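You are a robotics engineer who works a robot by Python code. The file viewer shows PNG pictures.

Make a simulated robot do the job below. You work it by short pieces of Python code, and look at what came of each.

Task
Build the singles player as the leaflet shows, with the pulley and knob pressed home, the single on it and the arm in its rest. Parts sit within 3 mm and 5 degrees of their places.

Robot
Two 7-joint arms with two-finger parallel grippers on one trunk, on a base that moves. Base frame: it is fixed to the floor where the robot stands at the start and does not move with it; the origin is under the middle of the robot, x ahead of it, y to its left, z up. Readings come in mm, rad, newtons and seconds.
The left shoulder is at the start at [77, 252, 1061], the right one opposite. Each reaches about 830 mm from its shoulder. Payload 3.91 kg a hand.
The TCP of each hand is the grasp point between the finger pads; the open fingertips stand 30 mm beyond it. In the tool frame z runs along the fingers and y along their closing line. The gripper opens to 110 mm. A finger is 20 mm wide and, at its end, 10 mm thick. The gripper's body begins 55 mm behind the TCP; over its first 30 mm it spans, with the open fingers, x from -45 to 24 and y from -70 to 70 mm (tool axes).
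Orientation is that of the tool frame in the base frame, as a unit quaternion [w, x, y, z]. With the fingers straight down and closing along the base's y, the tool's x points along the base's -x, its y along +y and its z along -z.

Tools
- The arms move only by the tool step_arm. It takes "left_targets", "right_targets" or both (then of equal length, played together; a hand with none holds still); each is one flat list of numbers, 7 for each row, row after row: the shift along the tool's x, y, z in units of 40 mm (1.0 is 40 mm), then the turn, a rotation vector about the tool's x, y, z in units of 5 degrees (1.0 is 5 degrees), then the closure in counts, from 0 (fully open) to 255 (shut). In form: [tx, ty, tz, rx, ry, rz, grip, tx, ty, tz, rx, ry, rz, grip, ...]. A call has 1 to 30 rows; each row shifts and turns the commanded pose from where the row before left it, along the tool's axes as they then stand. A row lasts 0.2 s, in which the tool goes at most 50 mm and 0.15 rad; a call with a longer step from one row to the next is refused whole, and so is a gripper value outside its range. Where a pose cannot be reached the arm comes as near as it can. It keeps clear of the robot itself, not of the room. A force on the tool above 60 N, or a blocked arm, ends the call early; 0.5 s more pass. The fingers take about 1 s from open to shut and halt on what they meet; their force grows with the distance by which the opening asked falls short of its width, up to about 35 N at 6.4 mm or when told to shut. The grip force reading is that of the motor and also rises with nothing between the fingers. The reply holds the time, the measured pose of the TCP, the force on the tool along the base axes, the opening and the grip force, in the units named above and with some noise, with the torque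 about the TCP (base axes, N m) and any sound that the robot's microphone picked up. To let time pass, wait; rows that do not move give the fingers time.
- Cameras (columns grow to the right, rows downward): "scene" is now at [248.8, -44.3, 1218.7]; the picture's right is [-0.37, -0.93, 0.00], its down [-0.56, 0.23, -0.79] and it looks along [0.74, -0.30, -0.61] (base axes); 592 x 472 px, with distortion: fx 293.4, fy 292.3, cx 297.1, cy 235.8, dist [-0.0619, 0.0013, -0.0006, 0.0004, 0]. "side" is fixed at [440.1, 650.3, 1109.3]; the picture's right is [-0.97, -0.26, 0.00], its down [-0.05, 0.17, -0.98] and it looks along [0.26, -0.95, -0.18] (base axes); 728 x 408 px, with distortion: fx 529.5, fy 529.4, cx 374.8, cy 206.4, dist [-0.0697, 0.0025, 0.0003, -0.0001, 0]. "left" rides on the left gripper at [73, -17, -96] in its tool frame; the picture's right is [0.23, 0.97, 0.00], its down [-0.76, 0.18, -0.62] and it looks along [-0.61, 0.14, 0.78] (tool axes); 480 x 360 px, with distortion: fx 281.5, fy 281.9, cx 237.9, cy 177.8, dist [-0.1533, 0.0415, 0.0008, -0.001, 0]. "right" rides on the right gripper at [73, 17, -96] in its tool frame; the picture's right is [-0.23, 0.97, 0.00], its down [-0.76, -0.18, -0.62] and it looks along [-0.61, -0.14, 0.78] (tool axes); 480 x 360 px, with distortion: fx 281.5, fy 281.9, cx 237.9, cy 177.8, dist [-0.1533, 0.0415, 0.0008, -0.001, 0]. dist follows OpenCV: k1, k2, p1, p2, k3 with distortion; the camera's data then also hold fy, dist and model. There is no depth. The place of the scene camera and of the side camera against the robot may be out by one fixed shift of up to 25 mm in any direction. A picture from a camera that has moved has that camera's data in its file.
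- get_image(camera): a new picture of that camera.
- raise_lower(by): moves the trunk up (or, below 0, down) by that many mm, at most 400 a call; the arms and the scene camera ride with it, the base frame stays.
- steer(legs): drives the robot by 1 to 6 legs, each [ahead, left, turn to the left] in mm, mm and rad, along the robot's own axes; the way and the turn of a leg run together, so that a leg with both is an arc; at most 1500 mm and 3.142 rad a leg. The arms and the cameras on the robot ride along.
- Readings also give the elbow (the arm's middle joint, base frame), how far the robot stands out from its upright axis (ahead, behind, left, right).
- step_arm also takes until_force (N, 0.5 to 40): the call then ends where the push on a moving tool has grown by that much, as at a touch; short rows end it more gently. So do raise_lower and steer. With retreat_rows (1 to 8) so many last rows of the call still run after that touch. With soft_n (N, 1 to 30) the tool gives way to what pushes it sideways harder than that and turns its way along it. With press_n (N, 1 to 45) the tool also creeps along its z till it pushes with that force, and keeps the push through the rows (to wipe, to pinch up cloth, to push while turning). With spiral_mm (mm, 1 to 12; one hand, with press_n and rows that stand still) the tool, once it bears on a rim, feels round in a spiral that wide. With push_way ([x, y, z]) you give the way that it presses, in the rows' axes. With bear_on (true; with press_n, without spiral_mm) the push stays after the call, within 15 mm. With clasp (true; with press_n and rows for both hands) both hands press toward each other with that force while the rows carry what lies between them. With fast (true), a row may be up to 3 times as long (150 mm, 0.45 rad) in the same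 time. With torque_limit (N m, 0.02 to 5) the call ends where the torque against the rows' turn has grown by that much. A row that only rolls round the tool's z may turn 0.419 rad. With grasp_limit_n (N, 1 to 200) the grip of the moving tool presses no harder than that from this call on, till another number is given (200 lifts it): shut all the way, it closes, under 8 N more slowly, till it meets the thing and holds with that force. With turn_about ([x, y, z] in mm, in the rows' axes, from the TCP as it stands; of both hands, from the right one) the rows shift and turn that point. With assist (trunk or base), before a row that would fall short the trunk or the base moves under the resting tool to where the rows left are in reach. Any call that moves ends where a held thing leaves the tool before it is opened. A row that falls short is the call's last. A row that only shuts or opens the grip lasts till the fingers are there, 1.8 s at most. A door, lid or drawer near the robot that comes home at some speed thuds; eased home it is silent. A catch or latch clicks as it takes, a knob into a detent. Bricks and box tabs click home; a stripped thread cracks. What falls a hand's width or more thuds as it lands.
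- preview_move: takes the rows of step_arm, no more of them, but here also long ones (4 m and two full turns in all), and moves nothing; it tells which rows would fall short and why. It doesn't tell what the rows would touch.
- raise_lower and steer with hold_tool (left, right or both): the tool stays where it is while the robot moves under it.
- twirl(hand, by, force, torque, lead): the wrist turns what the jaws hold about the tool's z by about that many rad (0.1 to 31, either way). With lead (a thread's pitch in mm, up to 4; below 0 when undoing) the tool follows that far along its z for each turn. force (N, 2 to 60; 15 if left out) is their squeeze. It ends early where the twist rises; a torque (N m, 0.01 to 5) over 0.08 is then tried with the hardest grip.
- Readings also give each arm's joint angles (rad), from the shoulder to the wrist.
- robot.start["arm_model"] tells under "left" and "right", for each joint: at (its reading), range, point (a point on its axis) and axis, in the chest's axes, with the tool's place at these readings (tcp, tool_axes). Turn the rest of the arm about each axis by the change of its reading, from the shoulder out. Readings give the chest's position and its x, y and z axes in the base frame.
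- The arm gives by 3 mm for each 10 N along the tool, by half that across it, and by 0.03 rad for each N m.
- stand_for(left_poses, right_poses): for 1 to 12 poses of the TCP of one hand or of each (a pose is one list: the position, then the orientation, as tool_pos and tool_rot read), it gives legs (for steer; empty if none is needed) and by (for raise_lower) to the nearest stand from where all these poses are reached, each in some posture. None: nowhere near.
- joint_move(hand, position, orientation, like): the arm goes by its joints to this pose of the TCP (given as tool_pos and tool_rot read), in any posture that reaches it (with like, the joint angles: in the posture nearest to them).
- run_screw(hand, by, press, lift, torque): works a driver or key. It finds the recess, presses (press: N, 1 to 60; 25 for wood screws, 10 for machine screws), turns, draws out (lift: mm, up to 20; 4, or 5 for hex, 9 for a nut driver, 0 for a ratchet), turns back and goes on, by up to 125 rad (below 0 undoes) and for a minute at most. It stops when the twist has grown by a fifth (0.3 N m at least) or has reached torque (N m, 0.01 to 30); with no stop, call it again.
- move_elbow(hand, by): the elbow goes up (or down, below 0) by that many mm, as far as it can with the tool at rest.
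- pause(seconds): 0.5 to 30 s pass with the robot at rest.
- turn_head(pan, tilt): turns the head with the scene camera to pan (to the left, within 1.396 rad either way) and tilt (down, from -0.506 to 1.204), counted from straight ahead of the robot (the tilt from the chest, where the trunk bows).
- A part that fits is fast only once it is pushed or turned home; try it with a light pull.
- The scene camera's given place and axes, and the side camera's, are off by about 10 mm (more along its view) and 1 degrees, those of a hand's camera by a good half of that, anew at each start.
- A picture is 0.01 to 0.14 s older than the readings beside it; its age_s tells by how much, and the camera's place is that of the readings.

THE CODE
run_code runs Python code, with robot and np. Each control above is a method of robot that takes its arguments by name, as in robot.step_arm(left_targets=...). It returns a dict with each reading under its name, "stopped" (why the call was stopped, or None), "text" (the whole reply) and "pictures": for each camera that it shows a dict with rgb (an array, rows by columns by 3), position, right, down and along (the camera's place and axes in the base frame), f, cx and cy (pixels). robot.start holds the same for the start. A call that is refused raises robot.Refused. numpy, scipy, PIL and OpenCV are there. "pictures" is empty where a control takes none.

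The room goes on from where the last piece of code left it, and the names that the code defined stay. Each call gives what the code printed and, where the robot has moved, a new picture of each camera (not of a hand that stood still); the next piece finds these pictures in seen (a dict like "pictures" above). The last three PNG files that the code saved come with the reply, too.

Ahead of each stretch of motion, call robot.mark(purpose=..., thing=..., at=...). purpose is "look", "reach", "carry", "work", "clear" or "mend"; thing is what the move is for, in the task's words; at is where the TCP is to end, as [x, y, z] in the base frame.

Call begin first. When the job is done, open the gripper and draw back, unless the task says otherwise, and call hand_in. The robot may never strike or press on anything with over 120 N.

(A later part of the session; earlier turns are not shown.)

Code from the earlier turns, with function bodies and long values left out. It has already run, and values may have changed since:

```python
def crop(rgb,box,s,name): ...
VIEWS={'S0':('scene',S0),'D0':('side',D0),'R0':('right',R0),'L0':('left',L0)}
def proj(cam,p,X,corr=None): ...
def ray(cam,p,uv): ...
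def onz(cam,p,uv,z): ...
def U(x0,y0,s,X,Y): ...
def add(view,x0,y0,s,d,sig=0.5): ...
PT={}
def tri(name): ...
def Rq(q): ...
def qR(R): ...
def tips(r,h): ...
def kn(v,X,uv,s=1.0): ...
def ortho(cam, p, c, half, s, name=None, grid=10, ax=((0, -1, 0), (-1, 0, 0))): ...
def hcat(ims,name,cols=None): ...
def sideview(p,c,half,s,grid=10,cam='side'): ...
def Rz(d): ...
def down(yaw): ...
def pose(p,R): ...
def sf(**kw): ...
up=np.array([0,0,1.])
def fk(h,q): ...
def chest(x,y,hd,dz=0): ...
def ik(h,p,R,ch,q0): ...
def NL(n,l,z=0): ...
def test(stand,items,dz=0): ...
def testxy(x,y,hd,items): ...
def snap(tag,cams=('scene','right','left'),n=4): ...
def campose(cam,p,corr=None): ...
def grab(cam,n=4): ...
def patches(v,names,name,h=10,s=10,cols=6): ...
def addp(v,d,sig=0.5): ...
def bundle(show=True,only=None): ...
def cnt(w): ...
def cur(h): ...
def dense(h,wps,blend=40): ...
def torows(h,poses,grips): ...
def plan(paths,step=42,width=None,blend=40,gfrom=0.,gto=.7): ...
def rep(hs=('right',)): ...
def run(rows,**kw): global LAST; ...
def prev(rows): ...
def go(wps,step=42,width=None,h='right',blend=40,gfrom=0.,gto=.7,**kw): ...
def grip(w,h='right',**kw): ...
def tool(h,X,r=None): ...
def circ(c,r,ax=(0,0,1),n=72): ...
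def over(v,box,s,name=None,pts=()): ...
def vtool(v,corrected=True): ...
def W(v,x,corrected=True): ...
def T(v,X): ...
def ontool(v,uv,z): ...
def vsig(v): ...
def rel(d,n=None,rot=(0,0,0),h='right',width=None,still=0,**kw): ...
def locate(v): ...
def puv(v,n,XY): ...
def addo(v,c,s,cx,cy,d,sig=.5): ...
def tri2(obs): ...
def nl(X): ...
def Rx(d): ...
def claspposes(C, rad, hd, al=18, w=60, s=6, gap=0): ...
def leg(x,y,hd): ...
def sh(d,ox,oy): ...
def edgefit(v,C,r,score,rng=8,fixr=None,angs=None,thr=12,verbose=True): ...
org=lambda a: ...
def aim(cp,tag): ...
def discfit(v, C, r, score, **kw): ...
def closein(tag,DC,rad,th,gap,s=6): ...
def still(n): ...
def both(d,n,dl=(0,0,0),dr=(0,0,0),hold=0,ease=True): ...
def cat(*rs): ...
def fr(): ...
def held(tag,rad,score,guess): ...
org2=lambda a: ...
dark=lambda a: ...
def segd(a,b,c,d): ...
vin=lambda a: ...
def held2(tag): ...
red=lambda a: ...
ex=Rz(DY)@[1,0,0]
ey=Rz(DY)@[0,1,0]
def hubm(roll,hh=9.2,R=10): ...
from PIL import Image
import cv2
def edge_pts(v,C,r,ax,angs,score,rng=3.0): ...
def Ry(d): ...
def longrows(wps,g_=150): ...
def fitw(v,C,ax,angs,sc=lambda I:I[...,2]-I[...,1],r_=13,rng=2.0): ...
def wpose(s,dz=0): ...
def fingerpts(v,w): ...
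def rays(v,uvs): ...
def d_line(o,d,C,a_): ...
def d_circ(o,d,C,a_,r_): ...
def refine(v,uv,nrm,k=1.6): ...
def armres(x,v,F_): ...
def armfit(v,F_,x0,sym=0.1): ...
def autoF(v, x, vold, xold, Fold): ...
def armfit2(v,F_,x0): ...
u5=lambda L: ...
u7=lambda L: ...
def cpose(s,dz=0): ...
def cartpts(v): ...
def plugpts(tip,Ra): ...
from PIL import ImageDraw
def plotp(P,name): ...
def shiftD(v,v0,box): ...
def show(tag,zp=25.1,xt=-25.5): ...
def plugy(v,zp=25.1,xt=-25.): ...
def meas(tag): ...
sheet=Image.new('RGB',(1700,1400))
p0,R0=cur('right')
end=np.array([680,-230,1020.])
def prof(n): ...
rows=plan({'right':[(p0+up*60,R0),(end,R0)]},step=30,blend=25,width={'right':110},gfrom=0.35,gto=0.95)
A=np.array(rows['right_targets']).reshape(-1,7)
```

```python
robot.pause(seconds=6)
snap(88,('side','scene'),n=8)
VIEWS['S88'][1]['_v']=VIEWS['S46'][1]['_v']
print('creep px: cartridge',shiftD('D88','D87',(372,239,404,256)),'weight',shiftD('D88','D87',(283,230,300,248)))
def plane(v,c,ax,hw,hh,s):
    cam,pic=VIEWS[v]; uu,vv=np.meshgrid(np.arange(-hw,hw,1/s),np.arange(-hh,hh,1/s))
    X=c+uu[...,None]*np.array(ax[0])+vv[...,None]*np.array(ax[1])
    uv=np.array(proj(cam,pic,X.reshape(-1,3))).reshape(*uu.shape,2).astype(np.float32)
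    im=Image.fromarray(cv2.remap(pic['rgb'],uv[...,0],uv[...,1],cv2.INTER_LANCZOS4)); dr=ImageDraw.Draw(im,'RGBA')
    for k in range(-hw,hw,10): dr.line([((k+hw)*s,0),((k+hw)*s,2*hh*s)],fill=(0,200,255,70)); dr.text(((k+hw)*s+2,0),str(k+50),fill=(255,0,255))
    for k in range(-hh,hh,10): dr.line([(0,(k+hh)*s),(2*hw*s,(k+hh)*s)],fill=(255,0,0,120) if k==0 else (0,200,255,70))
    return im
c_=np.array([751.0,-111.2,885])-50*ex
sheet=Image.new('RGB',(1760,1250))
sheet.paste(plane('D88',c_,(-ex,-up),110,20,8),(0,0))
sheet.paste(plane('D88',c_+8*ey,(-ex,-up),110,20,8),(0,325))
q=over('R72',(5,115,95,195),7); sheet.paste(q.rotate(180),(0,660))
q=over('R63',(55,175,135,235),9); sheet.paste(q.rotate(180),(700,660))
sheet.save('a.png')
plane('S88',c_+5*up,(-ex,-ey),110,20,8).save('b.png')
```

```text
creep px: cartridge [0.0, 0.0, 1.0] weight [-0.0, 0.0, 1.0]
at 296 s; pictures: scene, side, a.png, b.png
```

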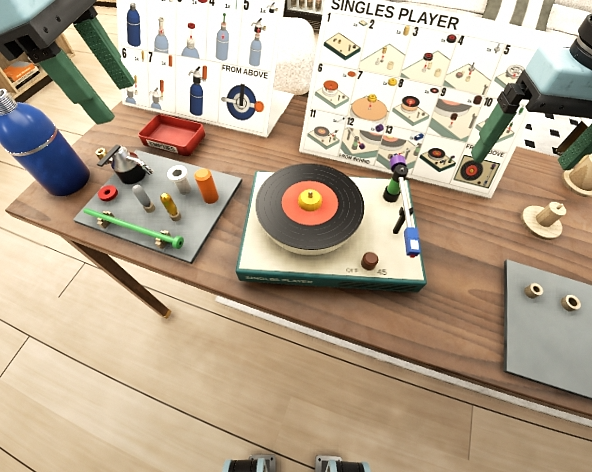

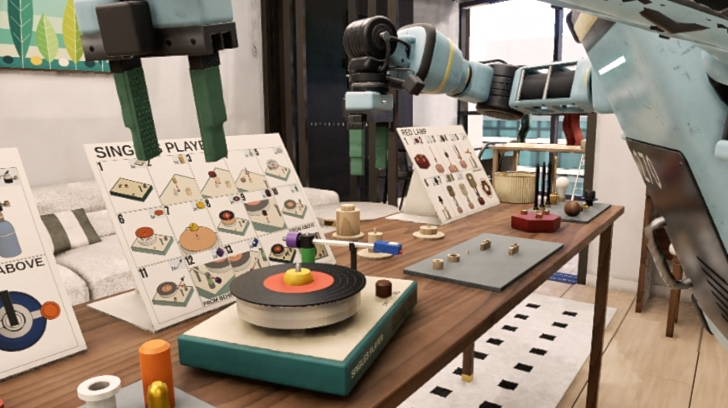

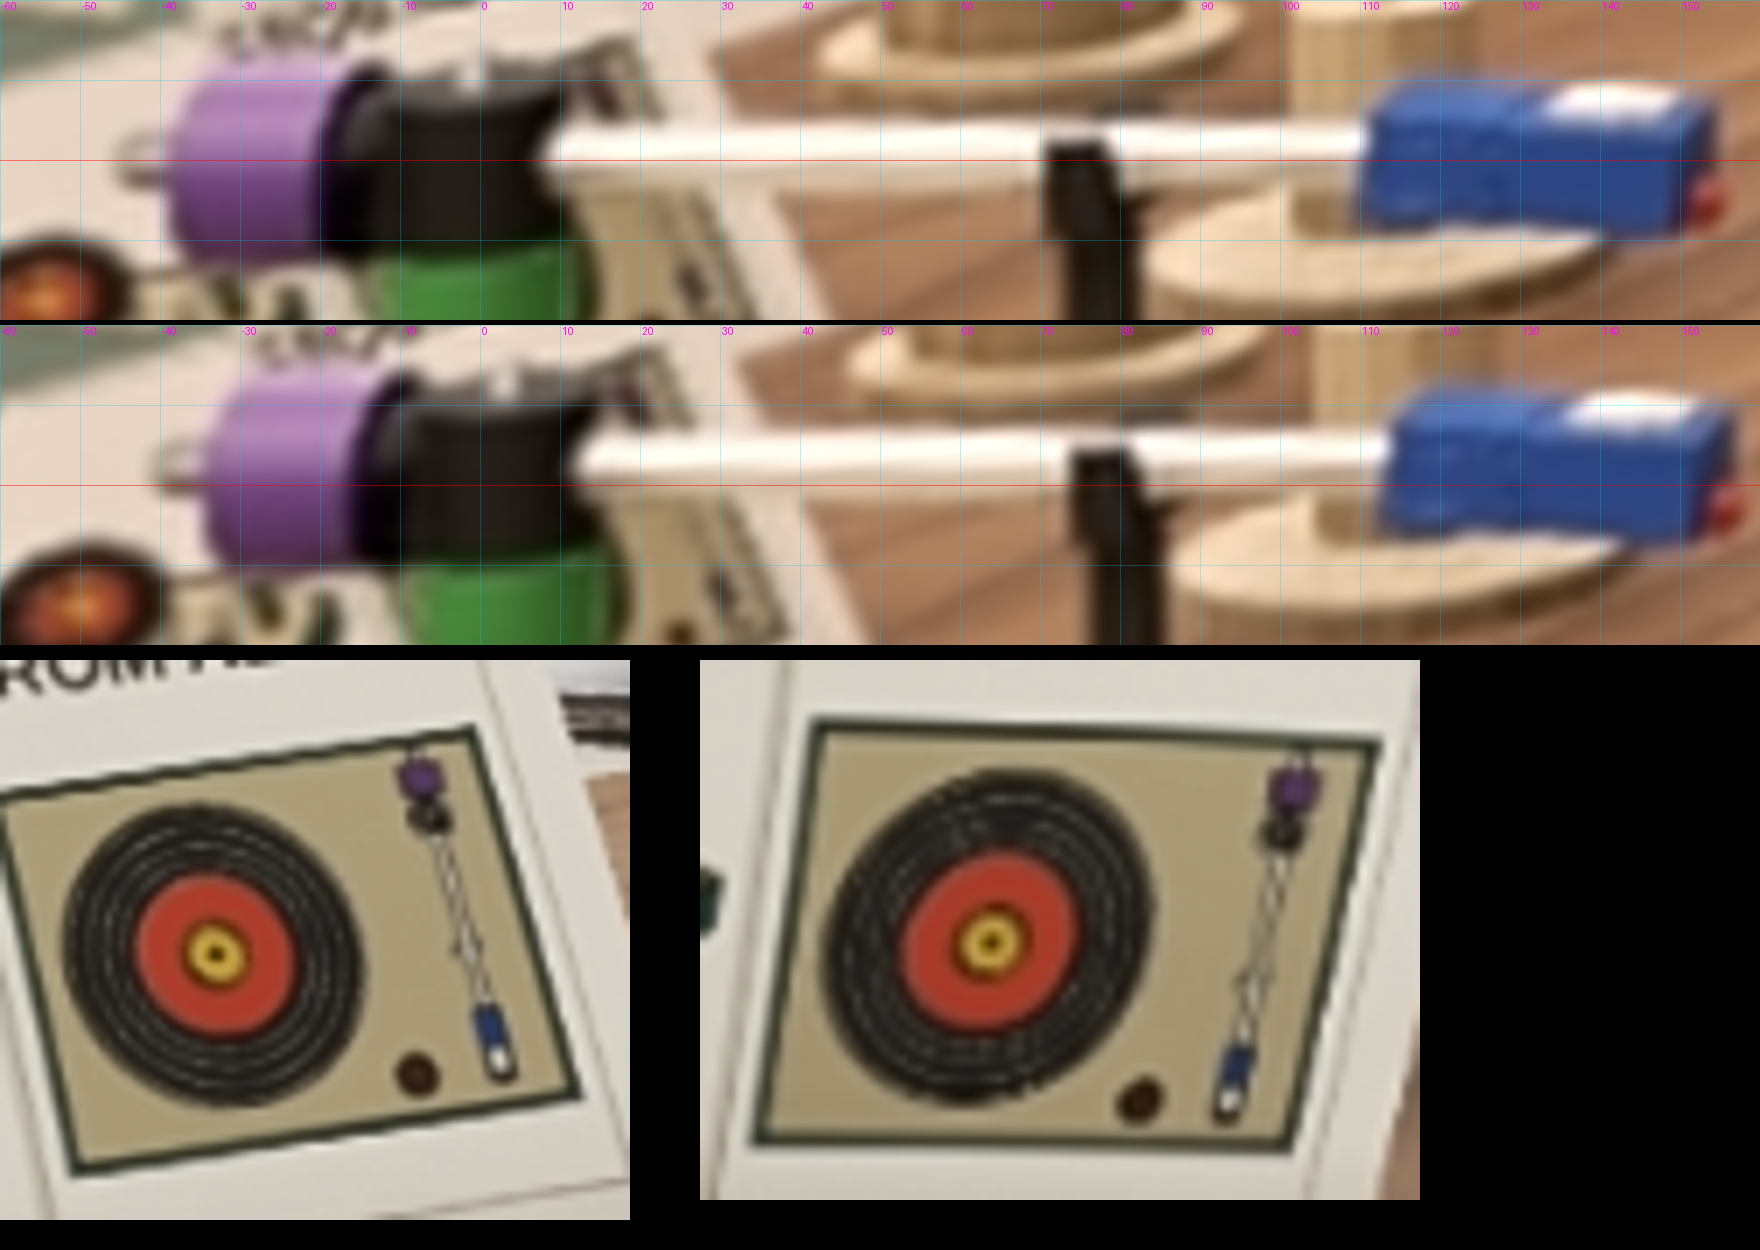

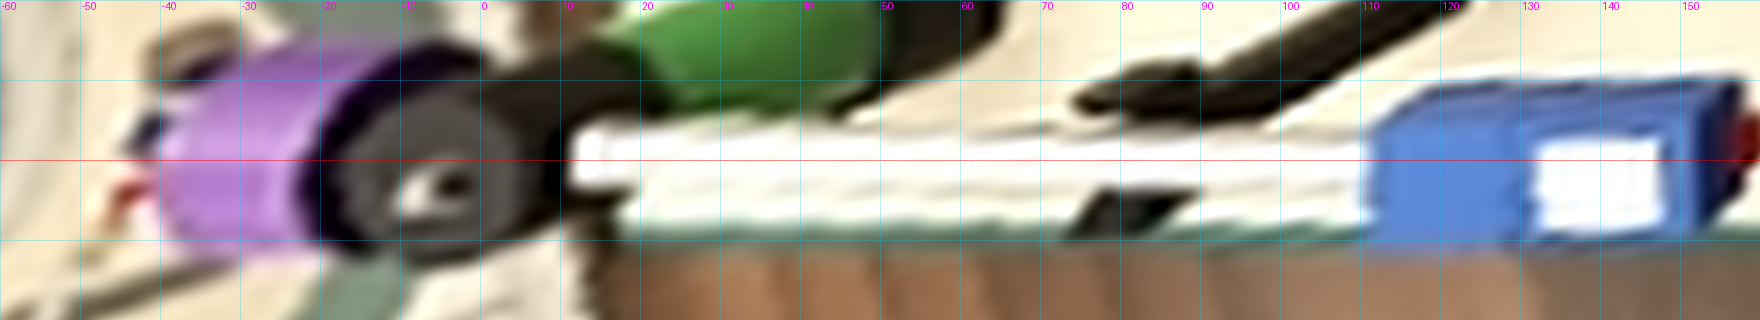

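Request:
hand_in()

```text
Handed in.
```

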